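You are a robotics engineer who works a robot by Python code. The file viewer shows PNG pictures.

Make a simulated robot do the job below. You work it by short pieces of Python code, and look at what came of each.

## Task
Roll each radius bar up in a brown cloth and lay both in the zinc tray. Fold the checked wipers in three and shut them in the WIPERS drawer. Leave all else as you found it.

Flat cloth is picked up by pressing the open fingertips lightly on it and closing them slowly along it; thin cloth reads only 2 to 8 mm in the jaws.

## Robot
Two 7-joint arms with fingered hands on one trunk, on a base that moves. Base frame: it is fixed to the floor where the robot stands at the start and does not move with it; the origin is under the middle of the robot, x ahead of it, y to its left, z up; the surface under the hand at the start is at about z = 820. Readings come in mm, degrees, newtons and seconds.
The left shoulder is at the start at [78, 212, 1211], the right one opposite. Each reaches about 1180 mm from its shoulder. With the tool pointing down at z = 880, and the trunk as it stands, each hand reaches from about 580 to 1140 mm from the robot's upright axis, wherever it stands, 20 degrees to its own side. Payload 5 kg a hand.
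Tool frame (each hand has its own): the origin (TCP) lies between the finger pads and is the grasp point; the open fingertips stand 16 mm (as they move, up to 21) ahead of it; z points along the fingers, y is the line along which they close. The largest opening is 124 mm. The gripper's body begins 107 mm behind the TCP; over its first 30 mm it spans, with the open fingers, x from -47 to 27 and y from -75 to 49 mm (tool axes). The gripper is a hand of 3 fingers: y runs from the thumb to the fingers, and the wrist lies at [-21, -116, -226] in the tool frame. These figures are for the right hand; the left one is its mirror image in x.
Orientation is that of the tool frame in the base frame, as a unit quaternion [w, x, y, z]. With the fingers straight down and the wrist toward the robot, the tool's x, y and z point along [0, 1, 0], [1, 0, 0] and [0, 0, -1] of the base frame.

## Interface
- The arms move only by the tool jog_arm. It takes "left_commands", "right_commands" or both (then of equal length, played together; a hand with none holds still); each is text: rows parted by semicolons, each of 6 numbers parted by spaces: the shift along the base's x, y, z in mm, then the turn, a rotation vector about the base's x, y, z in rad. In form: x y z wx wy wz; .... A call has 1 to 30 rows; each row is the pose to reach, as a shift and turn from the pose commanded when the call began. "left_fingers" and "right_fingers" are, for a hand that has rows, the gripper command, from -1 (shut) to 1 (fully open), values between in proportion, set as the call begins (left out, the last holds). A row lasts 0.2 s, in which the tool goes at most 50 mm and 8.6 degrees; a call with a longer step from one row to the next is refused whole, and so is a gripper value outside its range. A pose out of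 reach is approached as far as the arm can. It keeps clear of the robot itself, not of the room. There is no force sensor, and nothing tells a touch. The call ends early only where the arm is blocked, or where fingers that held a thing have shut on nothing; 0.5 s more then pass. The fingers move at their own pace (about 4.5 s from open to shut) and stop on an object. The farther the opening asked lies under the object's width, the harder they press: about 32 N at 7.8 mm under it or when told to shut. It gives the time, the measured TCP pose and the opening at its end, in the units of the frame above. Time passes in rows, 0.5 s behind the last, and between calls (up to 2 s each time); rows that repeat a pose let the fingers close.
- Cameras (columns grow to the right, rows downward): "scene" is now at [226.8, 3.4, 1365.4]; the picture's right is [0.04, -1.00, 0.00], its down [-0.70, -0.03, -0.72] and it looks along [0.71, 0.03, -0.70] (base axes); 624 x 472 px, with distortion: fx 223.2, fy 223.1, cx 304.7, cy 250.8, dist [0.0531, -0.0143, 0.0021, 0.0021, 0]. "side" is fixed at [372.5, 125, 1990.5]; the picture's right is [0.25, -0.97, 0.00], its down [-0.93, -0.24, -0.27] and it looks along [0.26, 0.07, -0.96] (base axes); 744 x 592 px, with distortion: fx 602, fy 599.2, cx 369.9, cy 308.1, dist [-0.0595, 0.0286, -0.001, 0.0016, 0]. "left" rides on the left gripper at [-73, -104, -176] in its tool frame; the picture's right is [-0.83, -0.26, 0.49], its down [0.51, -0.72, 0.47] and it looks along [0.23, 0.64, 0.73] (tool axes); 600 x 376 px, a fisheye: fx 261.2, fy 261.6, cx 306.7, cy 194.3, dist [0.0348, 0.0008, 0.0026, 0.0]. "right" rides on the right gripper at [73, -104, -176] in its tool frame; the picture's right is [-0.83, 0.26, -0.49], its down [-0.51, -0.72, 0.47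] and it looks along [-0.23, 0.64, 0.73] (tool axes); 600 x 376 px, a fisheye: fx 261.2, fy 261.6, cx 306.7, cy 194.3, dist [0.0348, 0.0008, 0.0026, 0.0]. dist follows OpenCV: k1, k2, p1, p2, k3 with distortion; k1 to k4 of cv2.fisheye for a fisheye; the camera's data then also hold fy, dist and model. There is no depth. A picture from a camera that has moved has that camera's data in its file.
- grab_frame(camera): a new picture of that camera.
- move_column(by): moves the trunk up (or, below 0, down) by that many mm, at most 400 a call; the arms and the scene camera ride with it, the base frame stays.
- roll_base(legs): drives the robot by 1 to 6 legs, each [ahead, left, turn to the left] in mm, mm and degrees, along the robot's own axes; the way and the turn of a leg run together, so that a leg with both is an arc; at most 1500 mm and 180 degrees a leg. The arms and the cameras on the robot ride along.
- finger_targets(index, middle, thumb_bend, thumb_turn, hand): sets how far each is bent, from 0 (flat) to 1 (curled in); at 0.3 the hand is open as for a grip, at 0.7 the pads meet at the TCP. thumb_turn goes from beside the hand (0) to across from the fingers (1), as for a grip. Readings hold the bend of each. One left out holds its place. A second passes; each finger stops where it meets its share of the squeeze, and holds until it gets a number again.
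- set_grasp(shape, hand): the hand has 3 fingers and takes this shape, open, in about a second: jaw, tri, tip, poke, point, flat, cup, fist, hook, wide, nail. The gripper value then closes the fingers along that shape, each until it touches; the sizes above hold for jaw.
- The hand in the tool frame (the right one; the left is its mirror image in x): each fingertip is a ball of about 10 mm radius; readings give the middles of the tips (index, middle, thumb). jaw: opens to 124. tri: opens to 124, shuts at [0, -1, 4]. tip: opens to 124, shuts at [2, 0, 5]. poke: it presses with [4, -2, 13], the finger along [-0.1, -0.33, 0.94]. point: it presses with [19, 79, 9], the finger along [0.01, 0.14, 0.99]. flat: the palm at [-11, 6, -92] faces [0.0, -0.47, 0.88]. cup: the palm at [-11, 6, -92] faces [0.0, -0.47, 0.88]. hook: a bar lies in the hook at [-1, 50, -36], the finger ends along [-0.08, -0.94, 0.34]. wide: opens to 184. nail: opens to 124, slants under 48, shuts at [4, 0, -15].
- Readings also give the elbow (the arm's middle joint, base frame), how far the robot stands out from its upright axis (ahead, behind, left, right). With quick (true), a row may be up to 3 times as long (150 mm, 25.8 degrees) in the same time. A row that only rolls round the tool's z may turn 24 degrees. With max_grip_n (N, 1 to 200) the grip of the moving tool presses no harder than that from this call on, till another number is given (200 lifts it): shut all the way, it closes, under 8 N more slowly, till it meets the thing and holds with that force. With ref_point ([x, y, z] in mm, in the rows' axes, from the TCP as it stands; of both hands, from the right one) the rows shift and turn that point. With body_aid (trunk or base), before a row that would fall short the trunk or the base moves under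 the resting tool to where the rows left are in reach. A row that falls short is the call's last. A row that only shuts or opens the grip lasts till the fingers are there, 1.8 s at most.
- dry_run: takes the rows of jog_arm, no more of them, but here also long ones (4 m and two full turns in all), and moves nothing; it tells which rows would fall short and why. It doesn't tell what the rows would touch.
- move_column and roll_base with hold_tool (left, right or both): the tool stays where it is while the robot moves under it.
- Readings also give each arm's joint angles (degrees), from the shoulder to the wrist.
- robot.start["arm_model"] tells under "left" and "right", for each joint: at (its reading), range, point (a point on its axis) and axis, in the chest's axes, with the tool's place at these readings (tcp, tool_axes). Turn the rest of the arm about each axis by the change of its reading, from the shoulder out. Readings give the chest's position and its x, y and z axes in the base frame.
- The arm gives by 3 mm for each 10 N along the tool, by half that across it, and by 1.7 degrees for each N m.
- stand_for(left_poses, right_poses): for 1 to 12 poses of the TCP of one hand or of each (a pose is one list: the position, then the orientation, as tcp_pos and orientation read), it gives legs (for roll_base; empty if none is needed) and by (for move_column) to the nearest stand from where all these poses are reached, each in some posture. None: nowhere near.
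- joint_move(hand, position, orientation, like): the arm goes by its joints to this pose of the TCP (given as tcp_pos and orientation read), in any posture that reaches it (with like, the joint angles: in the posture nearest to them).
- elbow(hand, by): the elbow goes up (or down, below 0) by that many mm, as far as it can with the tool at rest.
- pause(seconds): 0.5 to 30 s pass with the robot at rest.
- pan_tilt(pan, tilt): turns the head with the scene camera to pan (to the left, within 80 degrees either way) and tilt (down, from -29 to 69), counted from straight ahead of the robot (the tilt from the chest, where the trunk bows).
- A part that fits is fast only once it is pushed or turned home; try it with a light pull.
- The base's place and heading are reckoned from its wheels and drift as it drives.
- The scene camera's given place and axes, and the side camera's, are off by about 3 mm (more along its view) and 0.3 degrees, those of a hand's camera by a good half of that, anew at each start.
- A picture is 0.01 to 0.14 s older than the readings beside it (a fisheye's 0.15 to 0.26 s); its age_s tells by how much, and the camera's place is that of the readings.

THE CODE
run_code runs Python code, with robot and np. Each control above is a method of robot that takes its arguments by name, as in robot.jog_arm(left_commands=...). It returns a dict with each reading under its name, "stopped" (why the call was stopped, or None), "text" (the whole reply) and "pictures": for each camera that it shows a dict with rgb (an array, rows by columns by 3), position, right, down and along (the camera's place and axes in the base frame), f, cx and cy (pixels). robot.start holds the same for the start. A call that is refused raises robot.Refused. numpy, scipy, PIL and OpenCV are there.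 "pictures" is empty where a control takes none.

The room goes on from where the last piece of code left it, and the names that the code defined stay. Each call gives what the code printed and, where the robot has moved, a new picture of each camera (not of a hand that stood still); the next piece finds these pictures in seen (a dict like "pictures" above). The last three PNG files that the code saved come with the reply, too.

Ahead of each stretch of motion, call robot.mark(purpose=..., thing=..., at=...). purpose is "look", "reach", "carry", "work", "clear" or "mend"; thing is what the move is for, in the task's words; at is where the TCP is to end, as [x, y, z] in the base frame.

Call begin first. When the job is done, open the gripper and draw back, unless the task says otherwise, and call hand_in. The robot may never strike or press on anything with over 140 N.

Request:
begin()

```text
The code runs in /workdir/runs/start0.
time_s: 0.0
left_tcp_pos: [470.7, 533.2, 962.8]
left_orientation: [-0.003, 0.708, 0.706, -0.003]
left_gripper_width: 123.5
left_shape: jaw
left_bend: [0.3, 0.3, 0.3, 0.97]
left_fingertips: [[-8.9, 70.6, 4.6], [16.5, 70.8, 5.4], [-0.3, -72.1, 1.7]]
left_joint angles: [5.6, 51.6, 47.2, 131.7, 64.4, -88.8, 10.4]
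left_elbow: [-11.0, 603.0, 947.9]
right_tcp_pos: [603.5, 13.9, 953.0]
right_orientation: [0.003, 0.704, 0.71, -0.001]
right_gripper_width: 123.8
right_shape: jaw
right_bend: [0.3, 0.3, 0.3, 0.97]
right_fingertips: [[9.3, 71.6, 3.6], [-16.5, 71.6, 5.4], [0.7, -71.9, 2.0]]
right_joint angles: [48.0, -21.6, -19.1, 129.4, -28.5, -114.6, -0.3]
right_elbow: [250.8, -25.1, 803.9]
trunk travel left (down, up): [-406.0, 158.0]
robot x, y, heading: [-1.1, 1.6, 0.2]
stands out: [700.0, 270.0, 690.0, 300.0]
chest position: [60.0, -0.0, 1220.4]
chest axes: [[0.8719, 0.0, -0.4897], [0.0, 1.0, 0.0], [0.4897, 0.0, 0.8719]]
head pan, tilt: [2.3, 44.3]
at 0 s; pictures: scene, right, left, side
```

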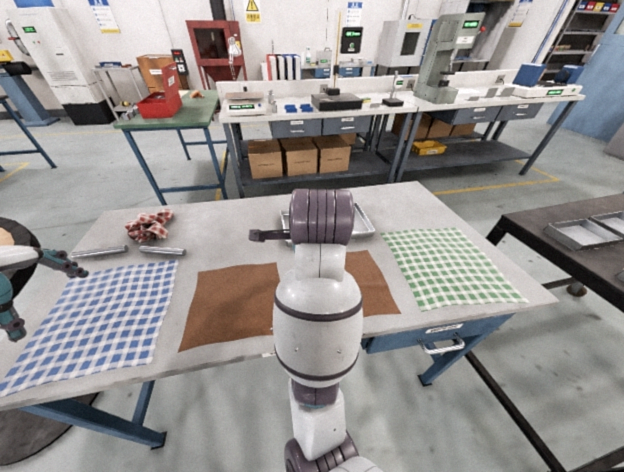

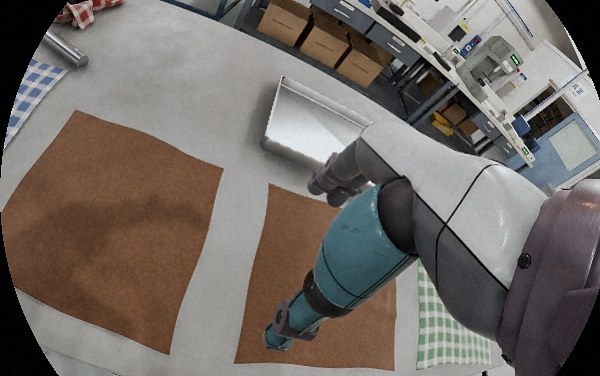

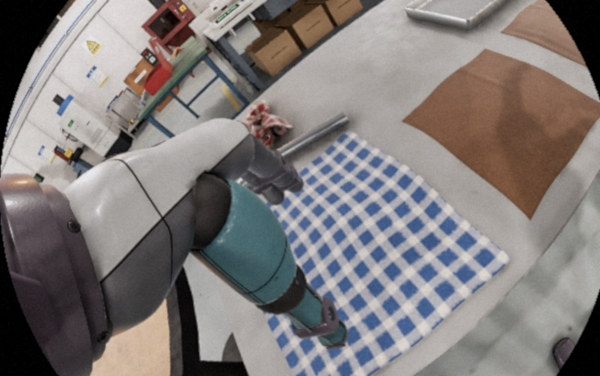

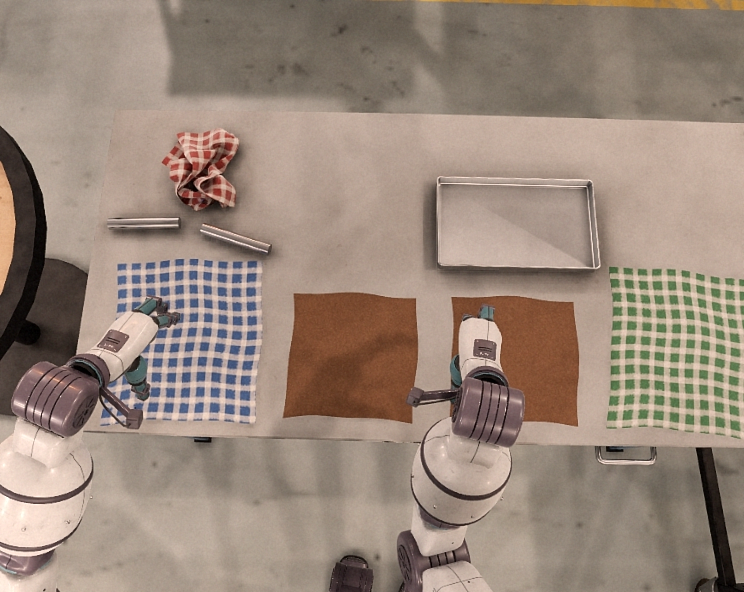

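```python
import cv2, numpy as np
from PIL import Image
print(robot.start.keys())
for k,v in robot.start['pictures'].items():
    print(k,{a:(b if a!='rgb' else b.shape) for a,b in v.items()})
print(robot.start['arm_model'])
P=robot.start['pictures']
def up(p,name,box=None,s=2):
    im=Image.fromarray(p['rgb'])
    if box: im=im.crop(box)
    im=im.resize((int(im.width*s),int(im.height*s)),Image.LANCZOS); im.save(name)
up(P['side'],'a.png',(80,100,420,450),4)
up(P['side'],'b.png',(404,130,744,490),4)
up(P['scene'],'c.png',(0,150,624,472),2.5)
```

```text
dict_keys(['stopped', 'text', 'time_s', 'left_tcp_pos', 'left_orientation', 'left_gripper_width', 'left_shape', 'left_bend', 'left_fingertips', 'left_joint angles', 'left_elbow', 'right_tcp_pos', 'right_orientation', 'right_gripper_width', 'right_shape', 'right_bend', 'right_fingertips', 'right_joint angles', 'right_elbow', 'trunk travel left (down, up)', 'robot x, y, heading', 'stands out', 'chest position', 'chest axes', 'head pan, tilt', 'pictures', 'arm_model'])
scene {'position': array([ 226.8,    3.4, 1365.4]), 'right': array([ 0.0405, -0.9992,  0.    ]), 'down': array([-0.6984, -0.0283, -0.7152]), 'along': array([ 0.7146,  0.0289, -0.699 ]), 'f': 223.2, 'cx': 304.7, 'cy': 250.8, 'fy': 223.1, 'dist': array([ 0.0531, -0.0143,  0.0021,  0.0021,  0.    ]), 'model': 'radial', 'age_s': 0.043, 'rgb': (472, 624, 3)}
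right {'position': array([ 497.6,   86.7, 1128.6]), 'right': array([ 0.2652, -0.826 ,  0.4974]), 'down': array([-0.7171, -0.5139, -0.471 ]), 'along': array([ 0.6446, -0.2317, -0.7285]), 'f': 261.2, 'cx': 306.7, 'cy': 194.3, 'fy': 261.6, 'dist': array([0.0348, 0.0008, 0.0026, 0.    ]), 'model': 'fisheye', 'age_s': 0.201, 'rgb': (376, 600, 3)}
left {'position': array([ 366.6,  462. , 1139.7]), 'right': array([-0.2678, -0.8298, -0.4897]), 'down': array([-0.7247,  0.5084, -0.4651]), 'along': array([ 0.6348,  0.2303, -0.7375]), 'f': 261.2, 'cx': 306.7, 'cy': 194.3, 'fy': 261.6, 'dist': array([0.0348, 0.0008, 0.0026, 0.    ]), 'model': 'fisheye', 'age_s': 0.197, 'rgb': (376, 600, 3)}
side {'position': array([ 372.5,  125. , 1990.5]), 'right': array([ 0.2493, -0.9684,  0.    ]), 'down': array([-0.9336, -0.2404, -0.2658]), 'along': array([ 0.2574,  0.0663, -0.964 ]), 'f': 602.0, 'cx': 369.9, 'cy': 308.1, 'fy': 599.2, 'dist': array([-0.0595,  0.0286, -0.001 ,  0.0016,  0.    ]), 'model': 'radial', 'age_s': 0.115, 'rgb': (592, 744, 3)}
{'left': {'at': [5.57, 51.62, 47.24, 131.74, 64.44, -88.77, 10.39], 'range': [[-66.0, 170.0], [-23.0, 147.0], [-147.0, 147.0], [2.0, 144.0], [-164.0, 164.0], [-115.0, 115.0], [-172.0, 172.0]], 'point': [[20.0, 127.9, 0.0], [20.0, 211.7, 0.0], [28.6, 324.2, -88.7], [71.1, 603.1, -272.7], [147.2, 609.4, -148.5], [274.1, 554.8, 118.2], [324.2, 554.7, 95.6]], 'axis': [[0.0, -1.0, 0.0], [0.9953, 0.0, 0.0971], [-0.0603, -0.7839, 0.6179], [0.7824, -0.4215, -0.4584], [-0.4224, 0.1817, -0.888], [-0.0753, -0.9833, -0.1654], [-0.9121, 0.0009, 0.4099]], 'slides': [False, False, False, False, False, False, False], 'tcp': [484.1, 533.3, -23.7], 'tool_axes': [[0.0014, 1.0, 0.001], [0.8763, -0.0017, 0.4818], [0.4818, 0.0002, -0.8763]]}, 'right': {'at': [47.96, -21.55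, -19.13, 129.44, -28.46, -114.61, -0.32], 'range': [[-66.0, 170.0], [-23.0, 147.0], [-147.0, 147.0], [2.0, 144.0], [-164.0, 164.0], [-115.0, 115.0], [-172.0, 172.0]], 'point': [[20.0, -128.0, 0.0], [20.0, -211.7, 0.0], [119.1, -159.0, -89.4], [370.0, -25.0, -269.9], [398.8, -7.6, -128.0], [393.0, -7.0, 172.2], [443.5, -7.0, 150.3]], 'axis': [[0.0, -1.0, 0.0], [-0.6696, 0.0, -0.7427], [0.6907, 0.3674, -0.6228], [0.4772, -0.8787, 0.011], [-0.0192, 0.0021, 0.9998], [0.0009, -1.0, 0.0021], [0.917, 0.0, -0.399]], 'slides': [False, False, False, False, False, False, False], 'tcp': [604.7, 14.0, 32.8], 'tool_axes': [[-0.0031, 1.0, -0.0073], [0.8705, 0.0063, 0.4922], [0.4922, -0.0048, -0.8705]]}}
at 0 s; pictures: a.png, b.png, c.png
```

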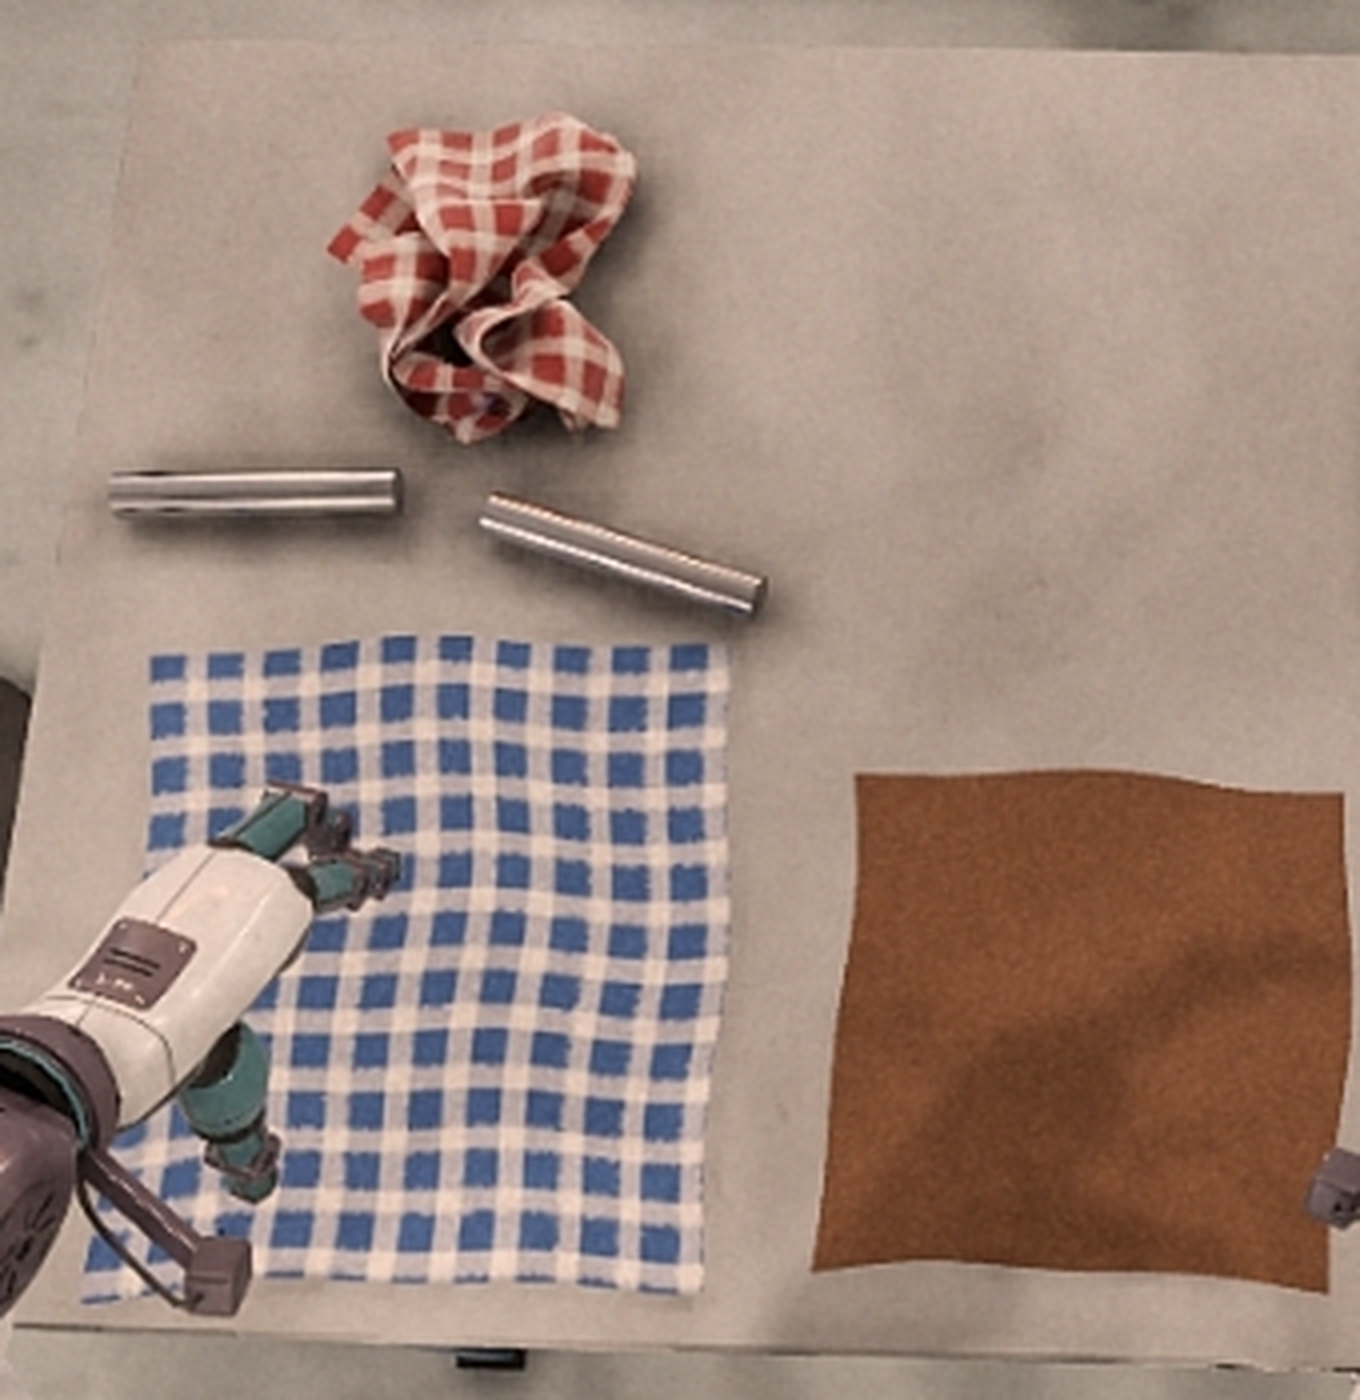

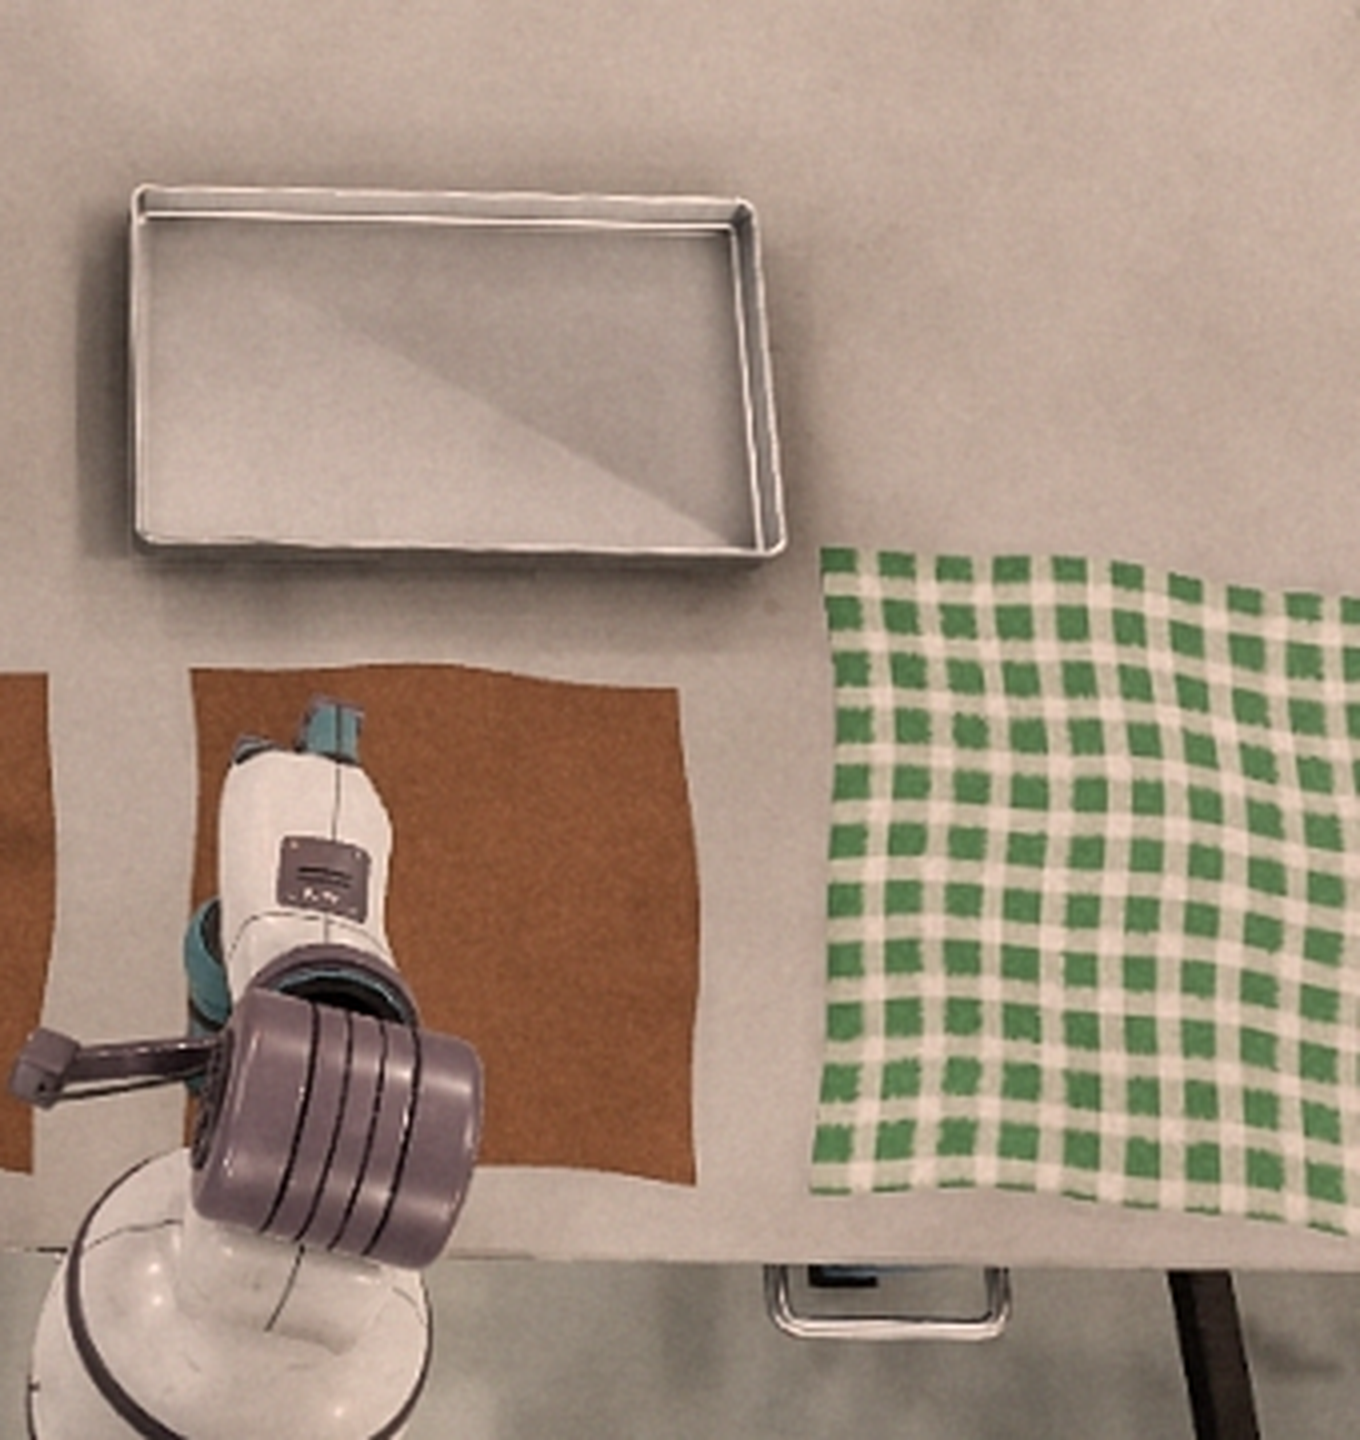

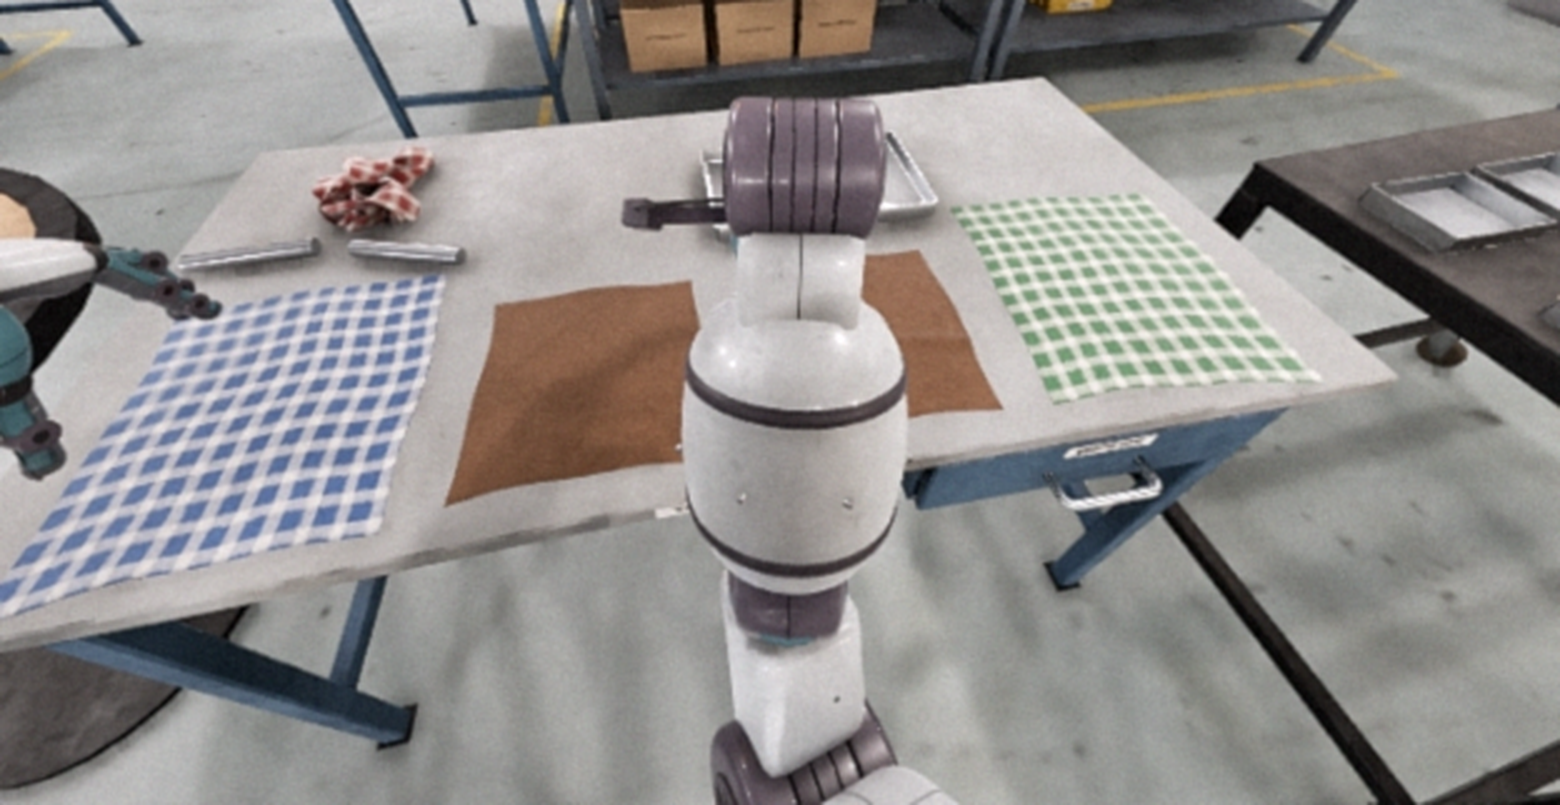

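```python
from scipy.spatial.transform import Rotation as Rot
from PIL import ImageDraw
def K_(p): return np.array([[p['f'],0,p['cx']],[0,p['fy'],p['cy']],[0,0,1.]])
def Rc(p): return np.array([p['right'],p['down'],p['along']])
def proj(p,X):
    X=np.asarray(X,float).reshape(-1,3)
    c=(X-p['position'])@Rc(p).T
    d=np.asarray(p['dist'],float)
    if p['model']=='fisheye':
        r=np.hypot(c[:,0],c[:,1]); th=np.arctan2(r,c[:,2])
        td=th*(1+d[0]*th**2+d[1]*th**4+d[2]*th**6+d[3]*th**8)
        s=td/np.maximum(r,1e-9)
        x,y=c[:,0]*s,c[:,1]*s
    else:
        z=np.maximum(c[:,2],1e-6)
        a,b=c[:,0]/z,c[:,1]/z; r2=a*a+b*b
        k=1+d[0]*r2+d[1]*r2**2+d[4]*r2**3
        x=a*k+2*d[2]*a*b+d[3]*(r2+2*a*a); y=b*k+d[2]*(r2+2*b*b)+2*d[3]*a*b
        bad=(r2>3.6)|(c[:,2]<=0); x=np.where(bad,-99,x); y=np.where(bad,-99,y)
    return np.stack([x*p['f']+p['cx'],y*p['fy']+p['cy']],1)
def ray(p,uv):
    uv=np.asarray(uv,float).reshape(-1,1,2)
    d=np.asarray(p['dist'],float)
    if p['model']=='fisheye':
        x=(uv[:,0,0]-p['cx'])/p['f']; y=(uv[:,0,1]-p['cy'])/p['fy']; td=np.hypot(x,y); th=td.copy()
        for i in range(20): th=td/(1+d[0]*th**2+d[1]*th**4+d[2]*th**6+d[3]*th**8)
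        s=np.sin(th)/np.maximum(td,1e-9); c=np.stack([x*s,y*s,np.cos(th)],1)
    else:
        n=cv2.undistortPointsIter(uv,K_(p),d,None,None,(3,50,1e-9)).reshape(-1,2)
        c=np.c_[n,np.ones(len(n))]; c/=np.linalg.norm(c,axis=1)[:,None]
    return c@Rc(p)
def onz(p,uv,z):
    r=ray(p,uv); t=(z-p['position'][2])/r[:,2]
    return p['position']+r*t[:,None]
def tri(obs):
    A=np.zeros((3,3));b=np.zeros(3)
    for p,uv in obs:
        r=ray(p,uv)[0]; M=np.eye(3)-np.outer(r,r); A+=M;b+=M@p['position']
    X=np.linalg.solve(A,b)
    return X,[np.round(proj(p,X)[0]-uv,1) for p,uv in obs]
np.set_printoptions(precision=1,suppress=True,linewidth=160)
S,C,RH,LH=P['side'],P['scene'],P['right'],P['left']
print(tri([(S,(283.5,417.3)),(C,(178.5,351.5)),(RH,(-0,0))][:2]))
print(tri([(S,(294,293)),(C,(198.5,271.5)),(RH,(76,110)),(LH,(403,121))]))
print(tri([(S,(415.7,298.3)),(C,(276.5,262.5)),(RH,(224,169)),(LH,(485,49))]))
print(tri([(S,(412,423)),(RH,(169,354))]))
print(tri([(S,(578,426)),(C,(401,313.5)),(RH,(394,370))]))
print(tri([(S,(573.5,302)),(C,(368,250))]))
print('table front',onz(S,[(84,431),(400,442),(740,447)],820))
print('table back',onz(S,[(117,110),(420,114),(740,123)],820))
print('corner',onz(C,[(558,301),(417,181),(104,211)],820))
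```

```text
(array([432.2, 310.9, 820.5]), [array([ 0.7, -0.5]), array([-0.7,  0.5])])
(array([676.2, 361.4, 817.3]), [array([0.7, 1.2]), array([-0.8,  0.9]), array([1.3, 0.1]), array([-2. , -1.5])])
(array([728.9, 119.2, 815.2]), [array([0.6, 0.5]), array([-0.3,  0.1]), array([-0.2,  1.4]), array([-1.4, -1. ])])
(array([481.3,  70.5, 837.3]), [array([ 0.2, -0.2]), array([-0.4,  0.4])])
(array([ 554.2, -241. ,  823.5]), [array([0. , 0.4]), array([ 0.2, -0.5]), array([-0.7,  0.2])])
(array([ 802.2, -194.7,  815.4]), [array([0.7, 0.2]), array([-0.4,  0. ])])
table front [[ 305.9  680.8  820. ]
 [ 441.7   83.7  820. ]
 [ 591.8 -555.5  820. ]]
table back [[ 993.6  875.3  820. ]
 [1149.1  210.   820. ]
 [1312.9 -492.7  820. ]]
corner [[ 618.  -673.6  820. ]
 [1309.5 -516.3  820. ]
 [ 988.5  867.2  820. ]]
at 0 s; pictures: none, as the robot has not moved
```

```python
TH=np.radians(13.0)
U=np.array([np.cos(TH),np.sin(TH),0]);V=np.array([-np.sin(TH),np.cos(TH),0]);Z=np.array([0,0,1.])
RT=np.array([U,V,Z]).T
def W(a,b=None,z=None):
    if b is None: return np.asarray(a,float)@RT.T
    return RT@np.array([a,b,z],float)
def T(X): return np.asarray(X,float)@RT
def ortho(p,name=None,a=(400,1200),b=(-850,680),z=820,s=1.0,grid=100,ret=False):
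    A=np.arange(a[1],a[0],-1/s);B=np.arange(b[1],b[0],-1/s)
    BB,AA=np.meshgrid(B,A)
    X=W(np.stack([AA.ravel(),BB.ravel(),np.full(AA.size,z)],1))
    uv=proj(p,X).astype(np.float32)
    im=cv2.remap(p['rgb'],uv[:,0].reshape(AA.shape),uv[:,1].reshape(AA.shape),cv2.INTER_CUBIC)
    raw=im.copy()
    if grid:
        ov=im.copy()
        for x in np.arange(np.ceil(a[0]/grid)*grid,a[1],grid):
            r=int((a[1]-x)*s); cv2.line(ov,(0,r),(im.shape[1],r),(0,255,255),1)
        for y in np.arange(np.ceil(b[0]/grid)*grid,b[1],grid):
            c=int((b[1]-y)*s); cv2.line(ov,(c,0),(c,im.shape[0]),(0,255,255),1)
        im=cv2.addWeighted(ov,.35,im,.65,0)
        for x in np.arange(np.ceil(a[0]/grid)*grid,a[1],grid):
            r=int((a[1]-x)*s); cv2.putText(im,str(int(x)),(2,r-2),0,.45,(255,255,0),1)
        for y in np.arange(np.ceil(b[0]/grid)*grid,b[1],grid):
            c=int((b[1]-y)*s); cv2.putText(im,str(int(y)),(c+2,12),0,.45,(255,255,0),1)
    if name: Image.fromarray(im).save(name)
    if ret: return im,raw
ortho(S,'a.png'); ortho(C,'b.png')
fr=[robot.grab_frame(camera='side') for i in range(1)]
print(fr[0].keys())
up(LH,'c.png',(200,70,380,190),7)
```

```text
dict_keys(['stopped', 'text', 'taken', 'pictures'])
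at 0 s; pictures: a.png, b.png, c.png
```

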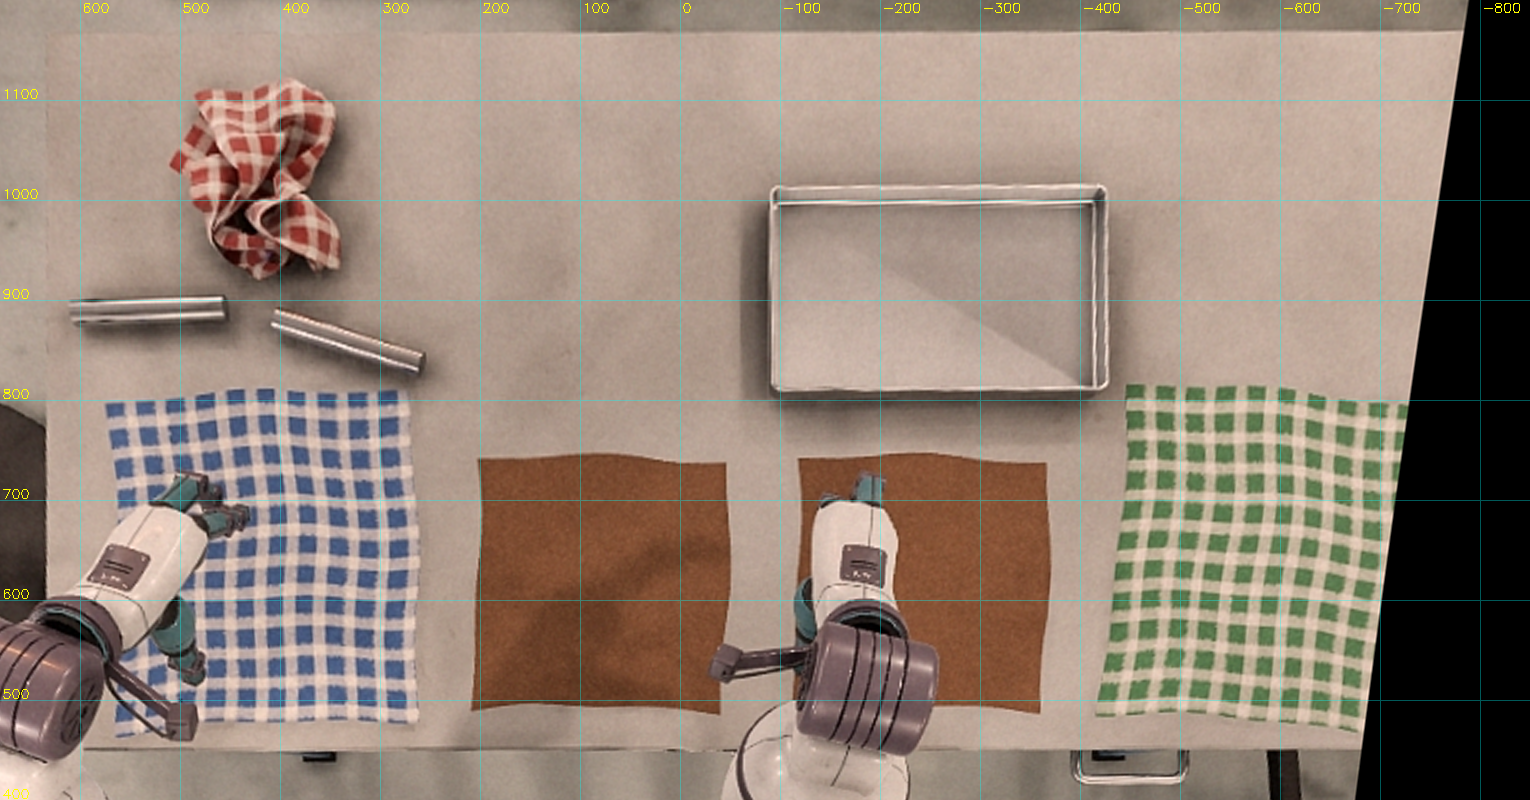

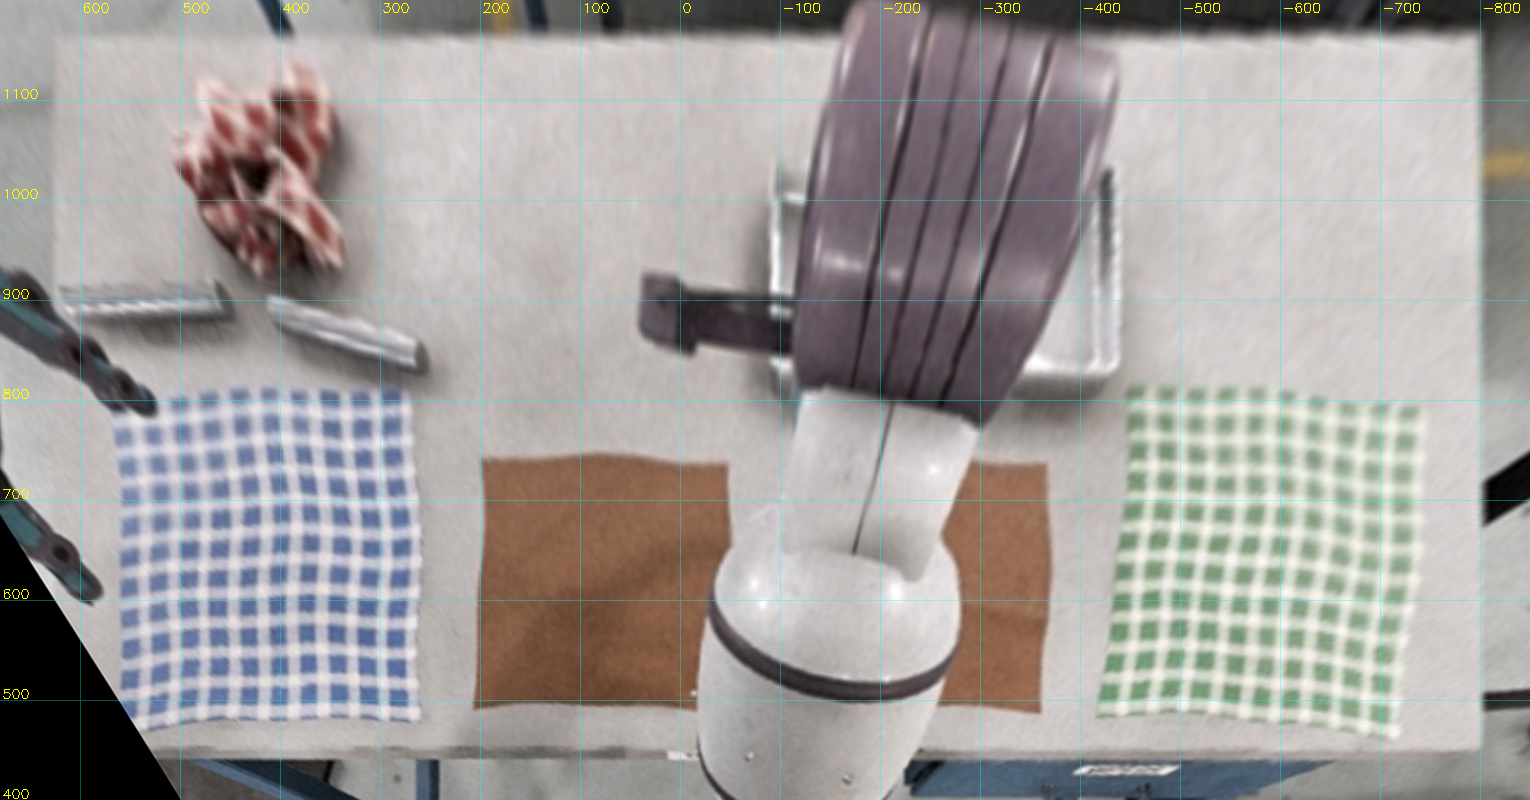

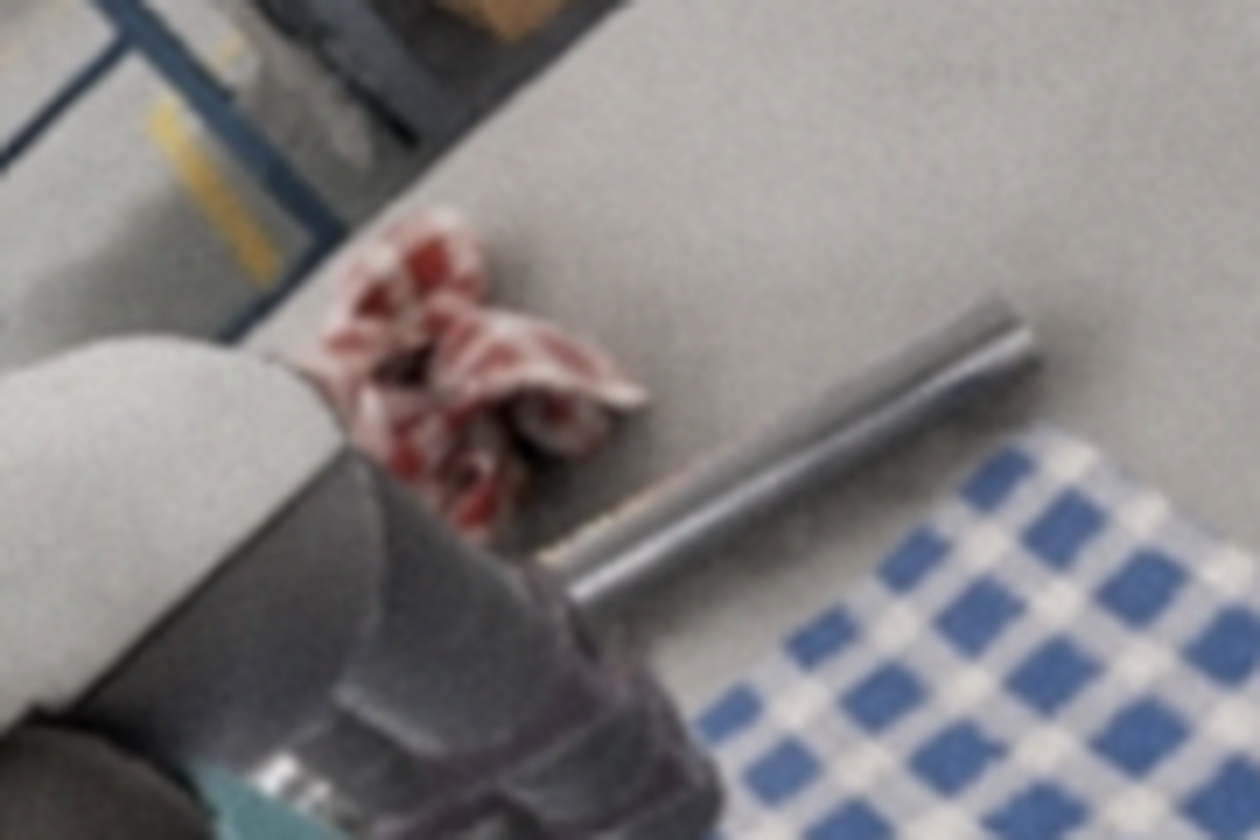

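```python
def grab(cam,n=1):
    ps=[robot.grab_frame(camera=cam)['pictures'][cam] for i in range(n)]
    p=dict(ps[0]); p['rgb']=np.clip(np.mean([q['rgb'].astype(float) for q in ps],0)+.5,0,255).astype(np.uint8)
    return p
S=grab('side',6);C=grab('scene',6)
up(S,'a.png',(100,115,290,265),7)
up(C,'b.png',(350,290,530,390),7)
up(C,'c.png',(60,190,220,280),8)
```

```text
at 0 s; pictures: a.png, b.png, c.png
```

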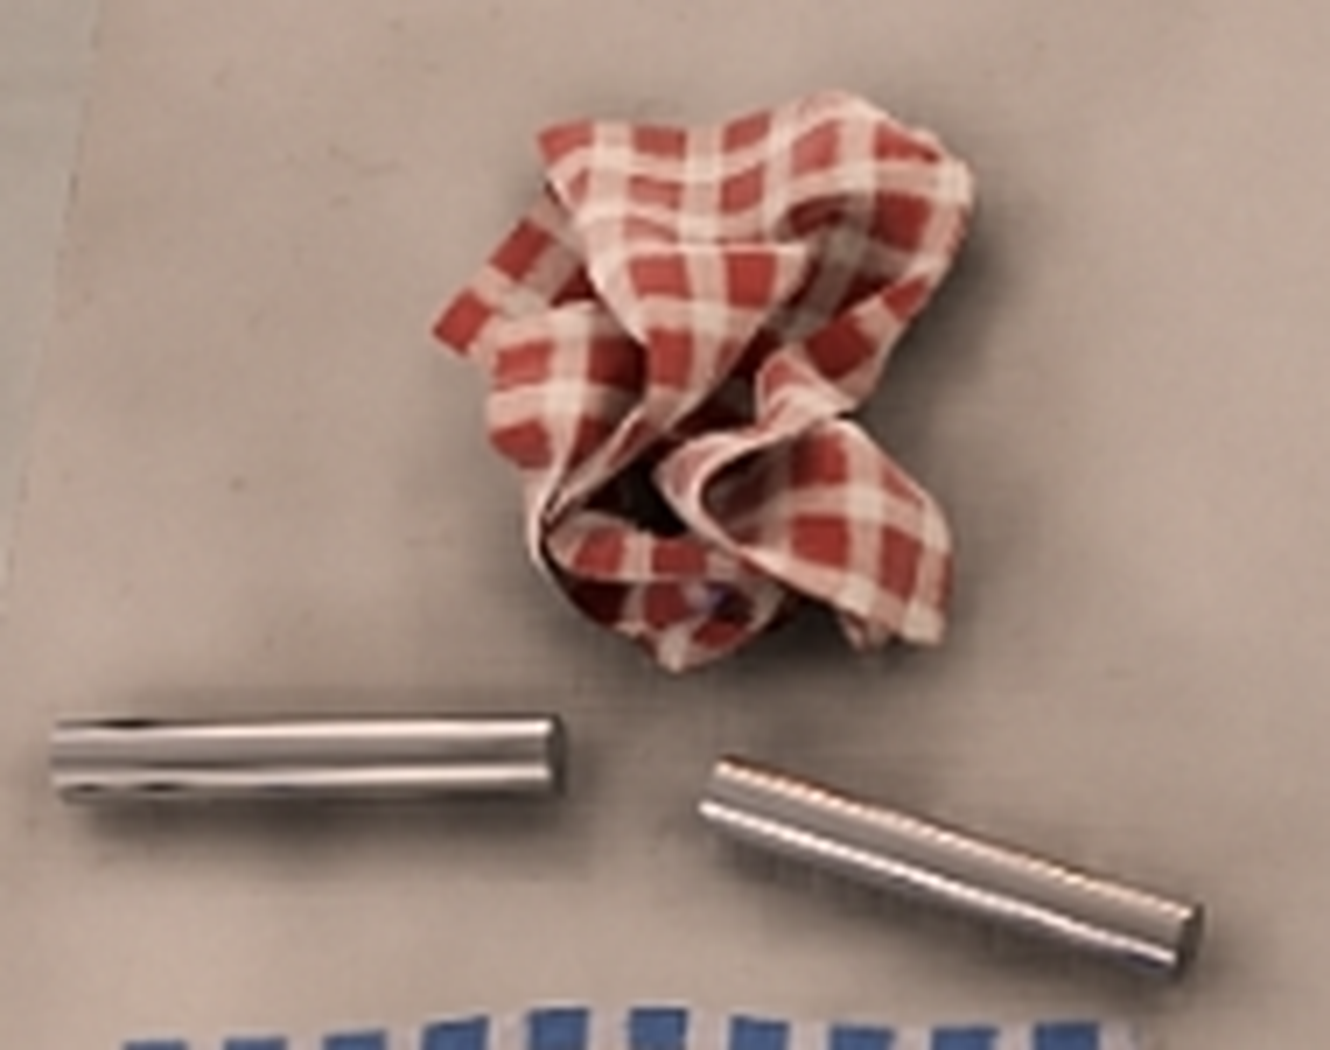

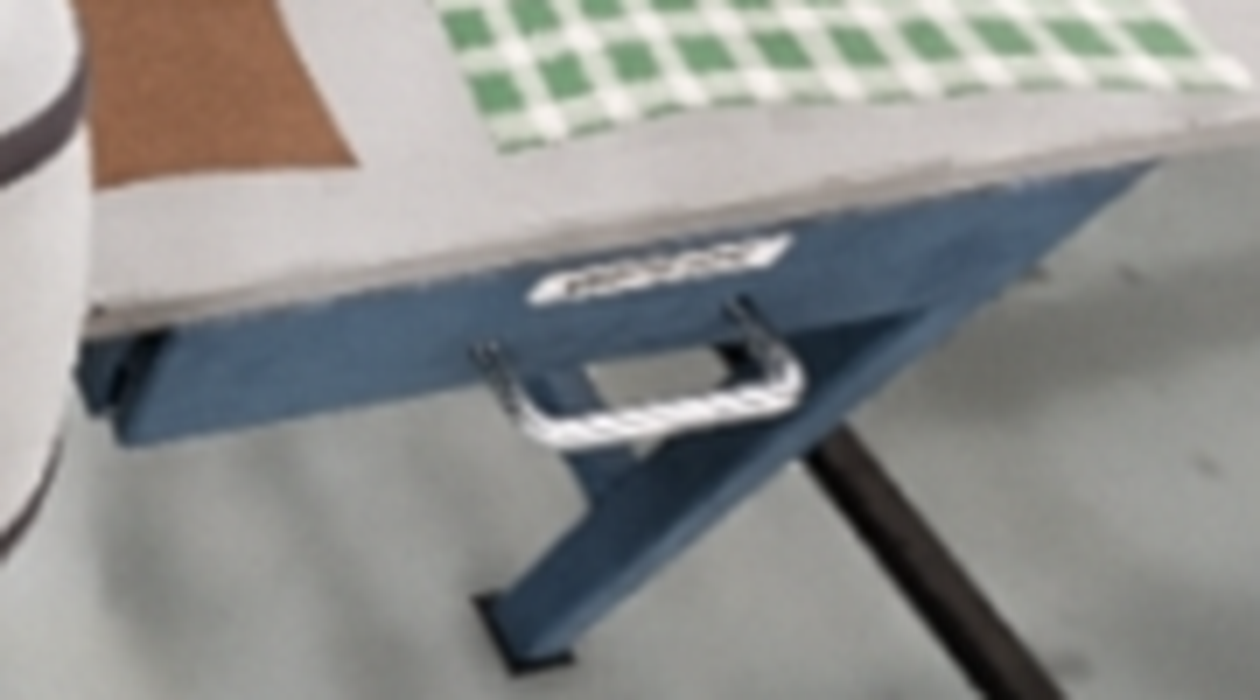

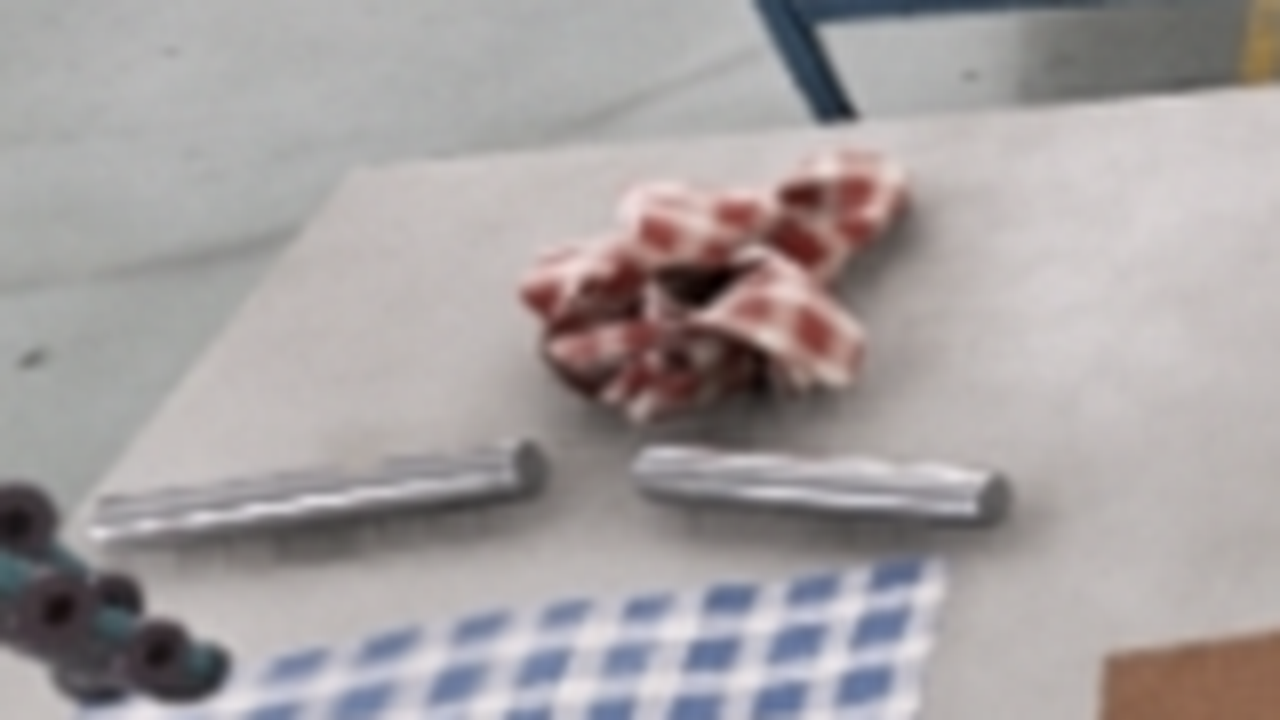

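```python
def cs(box,s,x,y): return (box[0]+(x+.5)/s-.5,box[1]+(y+.5)/s-.5)
bs=(100,115);bc=(60,190)
for nm,s_,c_ in [('b1R',(553,755),(530,466)),('b1L',(55,760),(97,522)),('b2R',(1187,940),(993,498)),('b2L',(712,790),(642,472))]:
    X,e=tri([(S,cs(bs,7,*s_)),(C,cs(bc,8,*c_))]);print(nm,T(X),e,T(onz(S,cs(bs,7,*s_),832)))
bs=(404,130);bc=(350,290)
for nm,s_,c_ in [('hL',(790,1325),(545,437)),('hR',(995,1328),(795,388))]:
    X,e=tri([(S,cs(bs,4,*s_)),(C,cs(bc,7,*c_))]);print(nm,T(X),e)
def ona(p,uv,a):
    r=ray(p,uv); t=(a-p['position']@U)/(r@U); return p['position']+r*t[:,None]
for a in (455,470,485):
    print(a,T(ona(C,[cs(bc,7,*q) for q in [(125,445),(175,330),(483,350),(737,305),(930,312),(660,270)]],a)))
print('tray',T(onz(S,[cs(bs,4,*q) for q in [(135,188),(752,202),(785,550),(137,542)]],850)))
print('wheel',onz(S,[(352,557)],80))
AM=robot.start['arm_model']
def fk(h,q):
    m=AM[h];R=np.eye(3);t=np.zeros(3);pts=[]
    for i in range(7):
        ax=np.array(m['axis'][i]);ax/=np.linalg.norm(ax);p=np.array(m['point'][i])
        pts.append(R@p+t)
        Ri=Rot.from_rotvec(ax*np.radians(q[i]-m['at'][i])).as_matrix()
        t=t+R@(p-Ri@p);R=R@Ri
    return R@np.array(m['tcp'])+t,R@np.array(m['tool_axes']).T,np.array(pts)
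for h in('left','right'):
    p,R,pts=fk(h,AM[h]['at']);CR=np.array(robot.start['chest axes']).T;CP=np.array(robot.start['chest position'])
    print(h,CR@p+CP,np.round(CR@R,2),pts@CR.T+CP)
up(S,'a.png',(0,400,744,592),2)
```

```text
b1R [890.3 451.1 827.7] [array([ 1. , -0.6]), array([-0.9,  0.3])] [[887.2 451.7 832. ]]
b1L [884.  603.3 830.4] [array([ 0.5, -0.3]), array([-0.5,  0.2])] [[882.6 603.5 832. ]]
b2R [834.5 256.4 827.2] [array([ 0.5, -0.2]), array([-0.4,  0.1])] [[832.2 256.6 832. ]]
b2L [879.2 403.3 827.1] [array([ 0.3, -0.2]), array([-0.2,  0.1])] [[876.8 402.4 832. ]]
hL [ 425.1 -454.   679.5] [array([0.1, 0. ]), array([-0.,  0.])]
hR [ 424.1 -560.8  689.9] [array([0.5, 0.4]), array([-0.5, -0.2])]
455 [[ 455.  -283.1  669.2]
 [ 455.  -281.4  778.3]
 [ 455.  -435.6  702.8]
 [ 455.  -552.2  703.4]
 [ 455.  -672.4  654.7]
 [ 455.  -492.7  754.8]]
470 [[ 470.  -298.2  624.5]
 [ 470.  -296.5  740.5]
 [ 470.  -460.6  660.1]
 [ 470.  -584.7  660.8]
 [ 470.  -712.5  609. ]
 [ 470.  -521.4  715.5]]
485 [[ 485.  -313.3  579.7]
 [ 485.  -311.5  702.8]
 [ 485.  -485.5  617.5]
 [ 485.  -617.1  618.2]
 [ 485.  -752.7  563.3]
 [ 485.  -550.   676.2]]
tray [[ 996.3  -88.2  850. ]
 [ 997.8 -413.6  850. ]
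 [ 803.  -415.4  850. ]
 [ 798.7  -88.1  850. ]]
wheel [[119.8 115.6  80. ]]
left [470.5 533.3 962.7] [[ 0.  1. -0.]
 [ 1. -0.  0.]
 [ 0. -0. -1.]] [[  77.4  127.9 1210.6]
 [  77.4  211.7 1210.6]
 [  41.5  324.2 1129.1]
 [ -11.5  603.1  947.8]
 [ 115.6  609.4 1018.8]
 [ 356.9  554.8 1189.2]
 [ 389.5  554.7 1145. ]]
right [603.3  14.  952.9] [[-0.  1.  0.]
 [ 1.  0. -0.]
 [-0.  0. -1.]] [[  77.4 -128.  1210.6]
 [  77.4 -211.7 1210.6]
 [ 120.1 -159.  1084.1]
 [ 250.4  -25.   803.9]
 [ 345.    -7.6  913.5]
 [ 487.    -7.  1178.1]
 [ 520.3   -7.  1134.3]]
at 0 s; pictures: a.png
```

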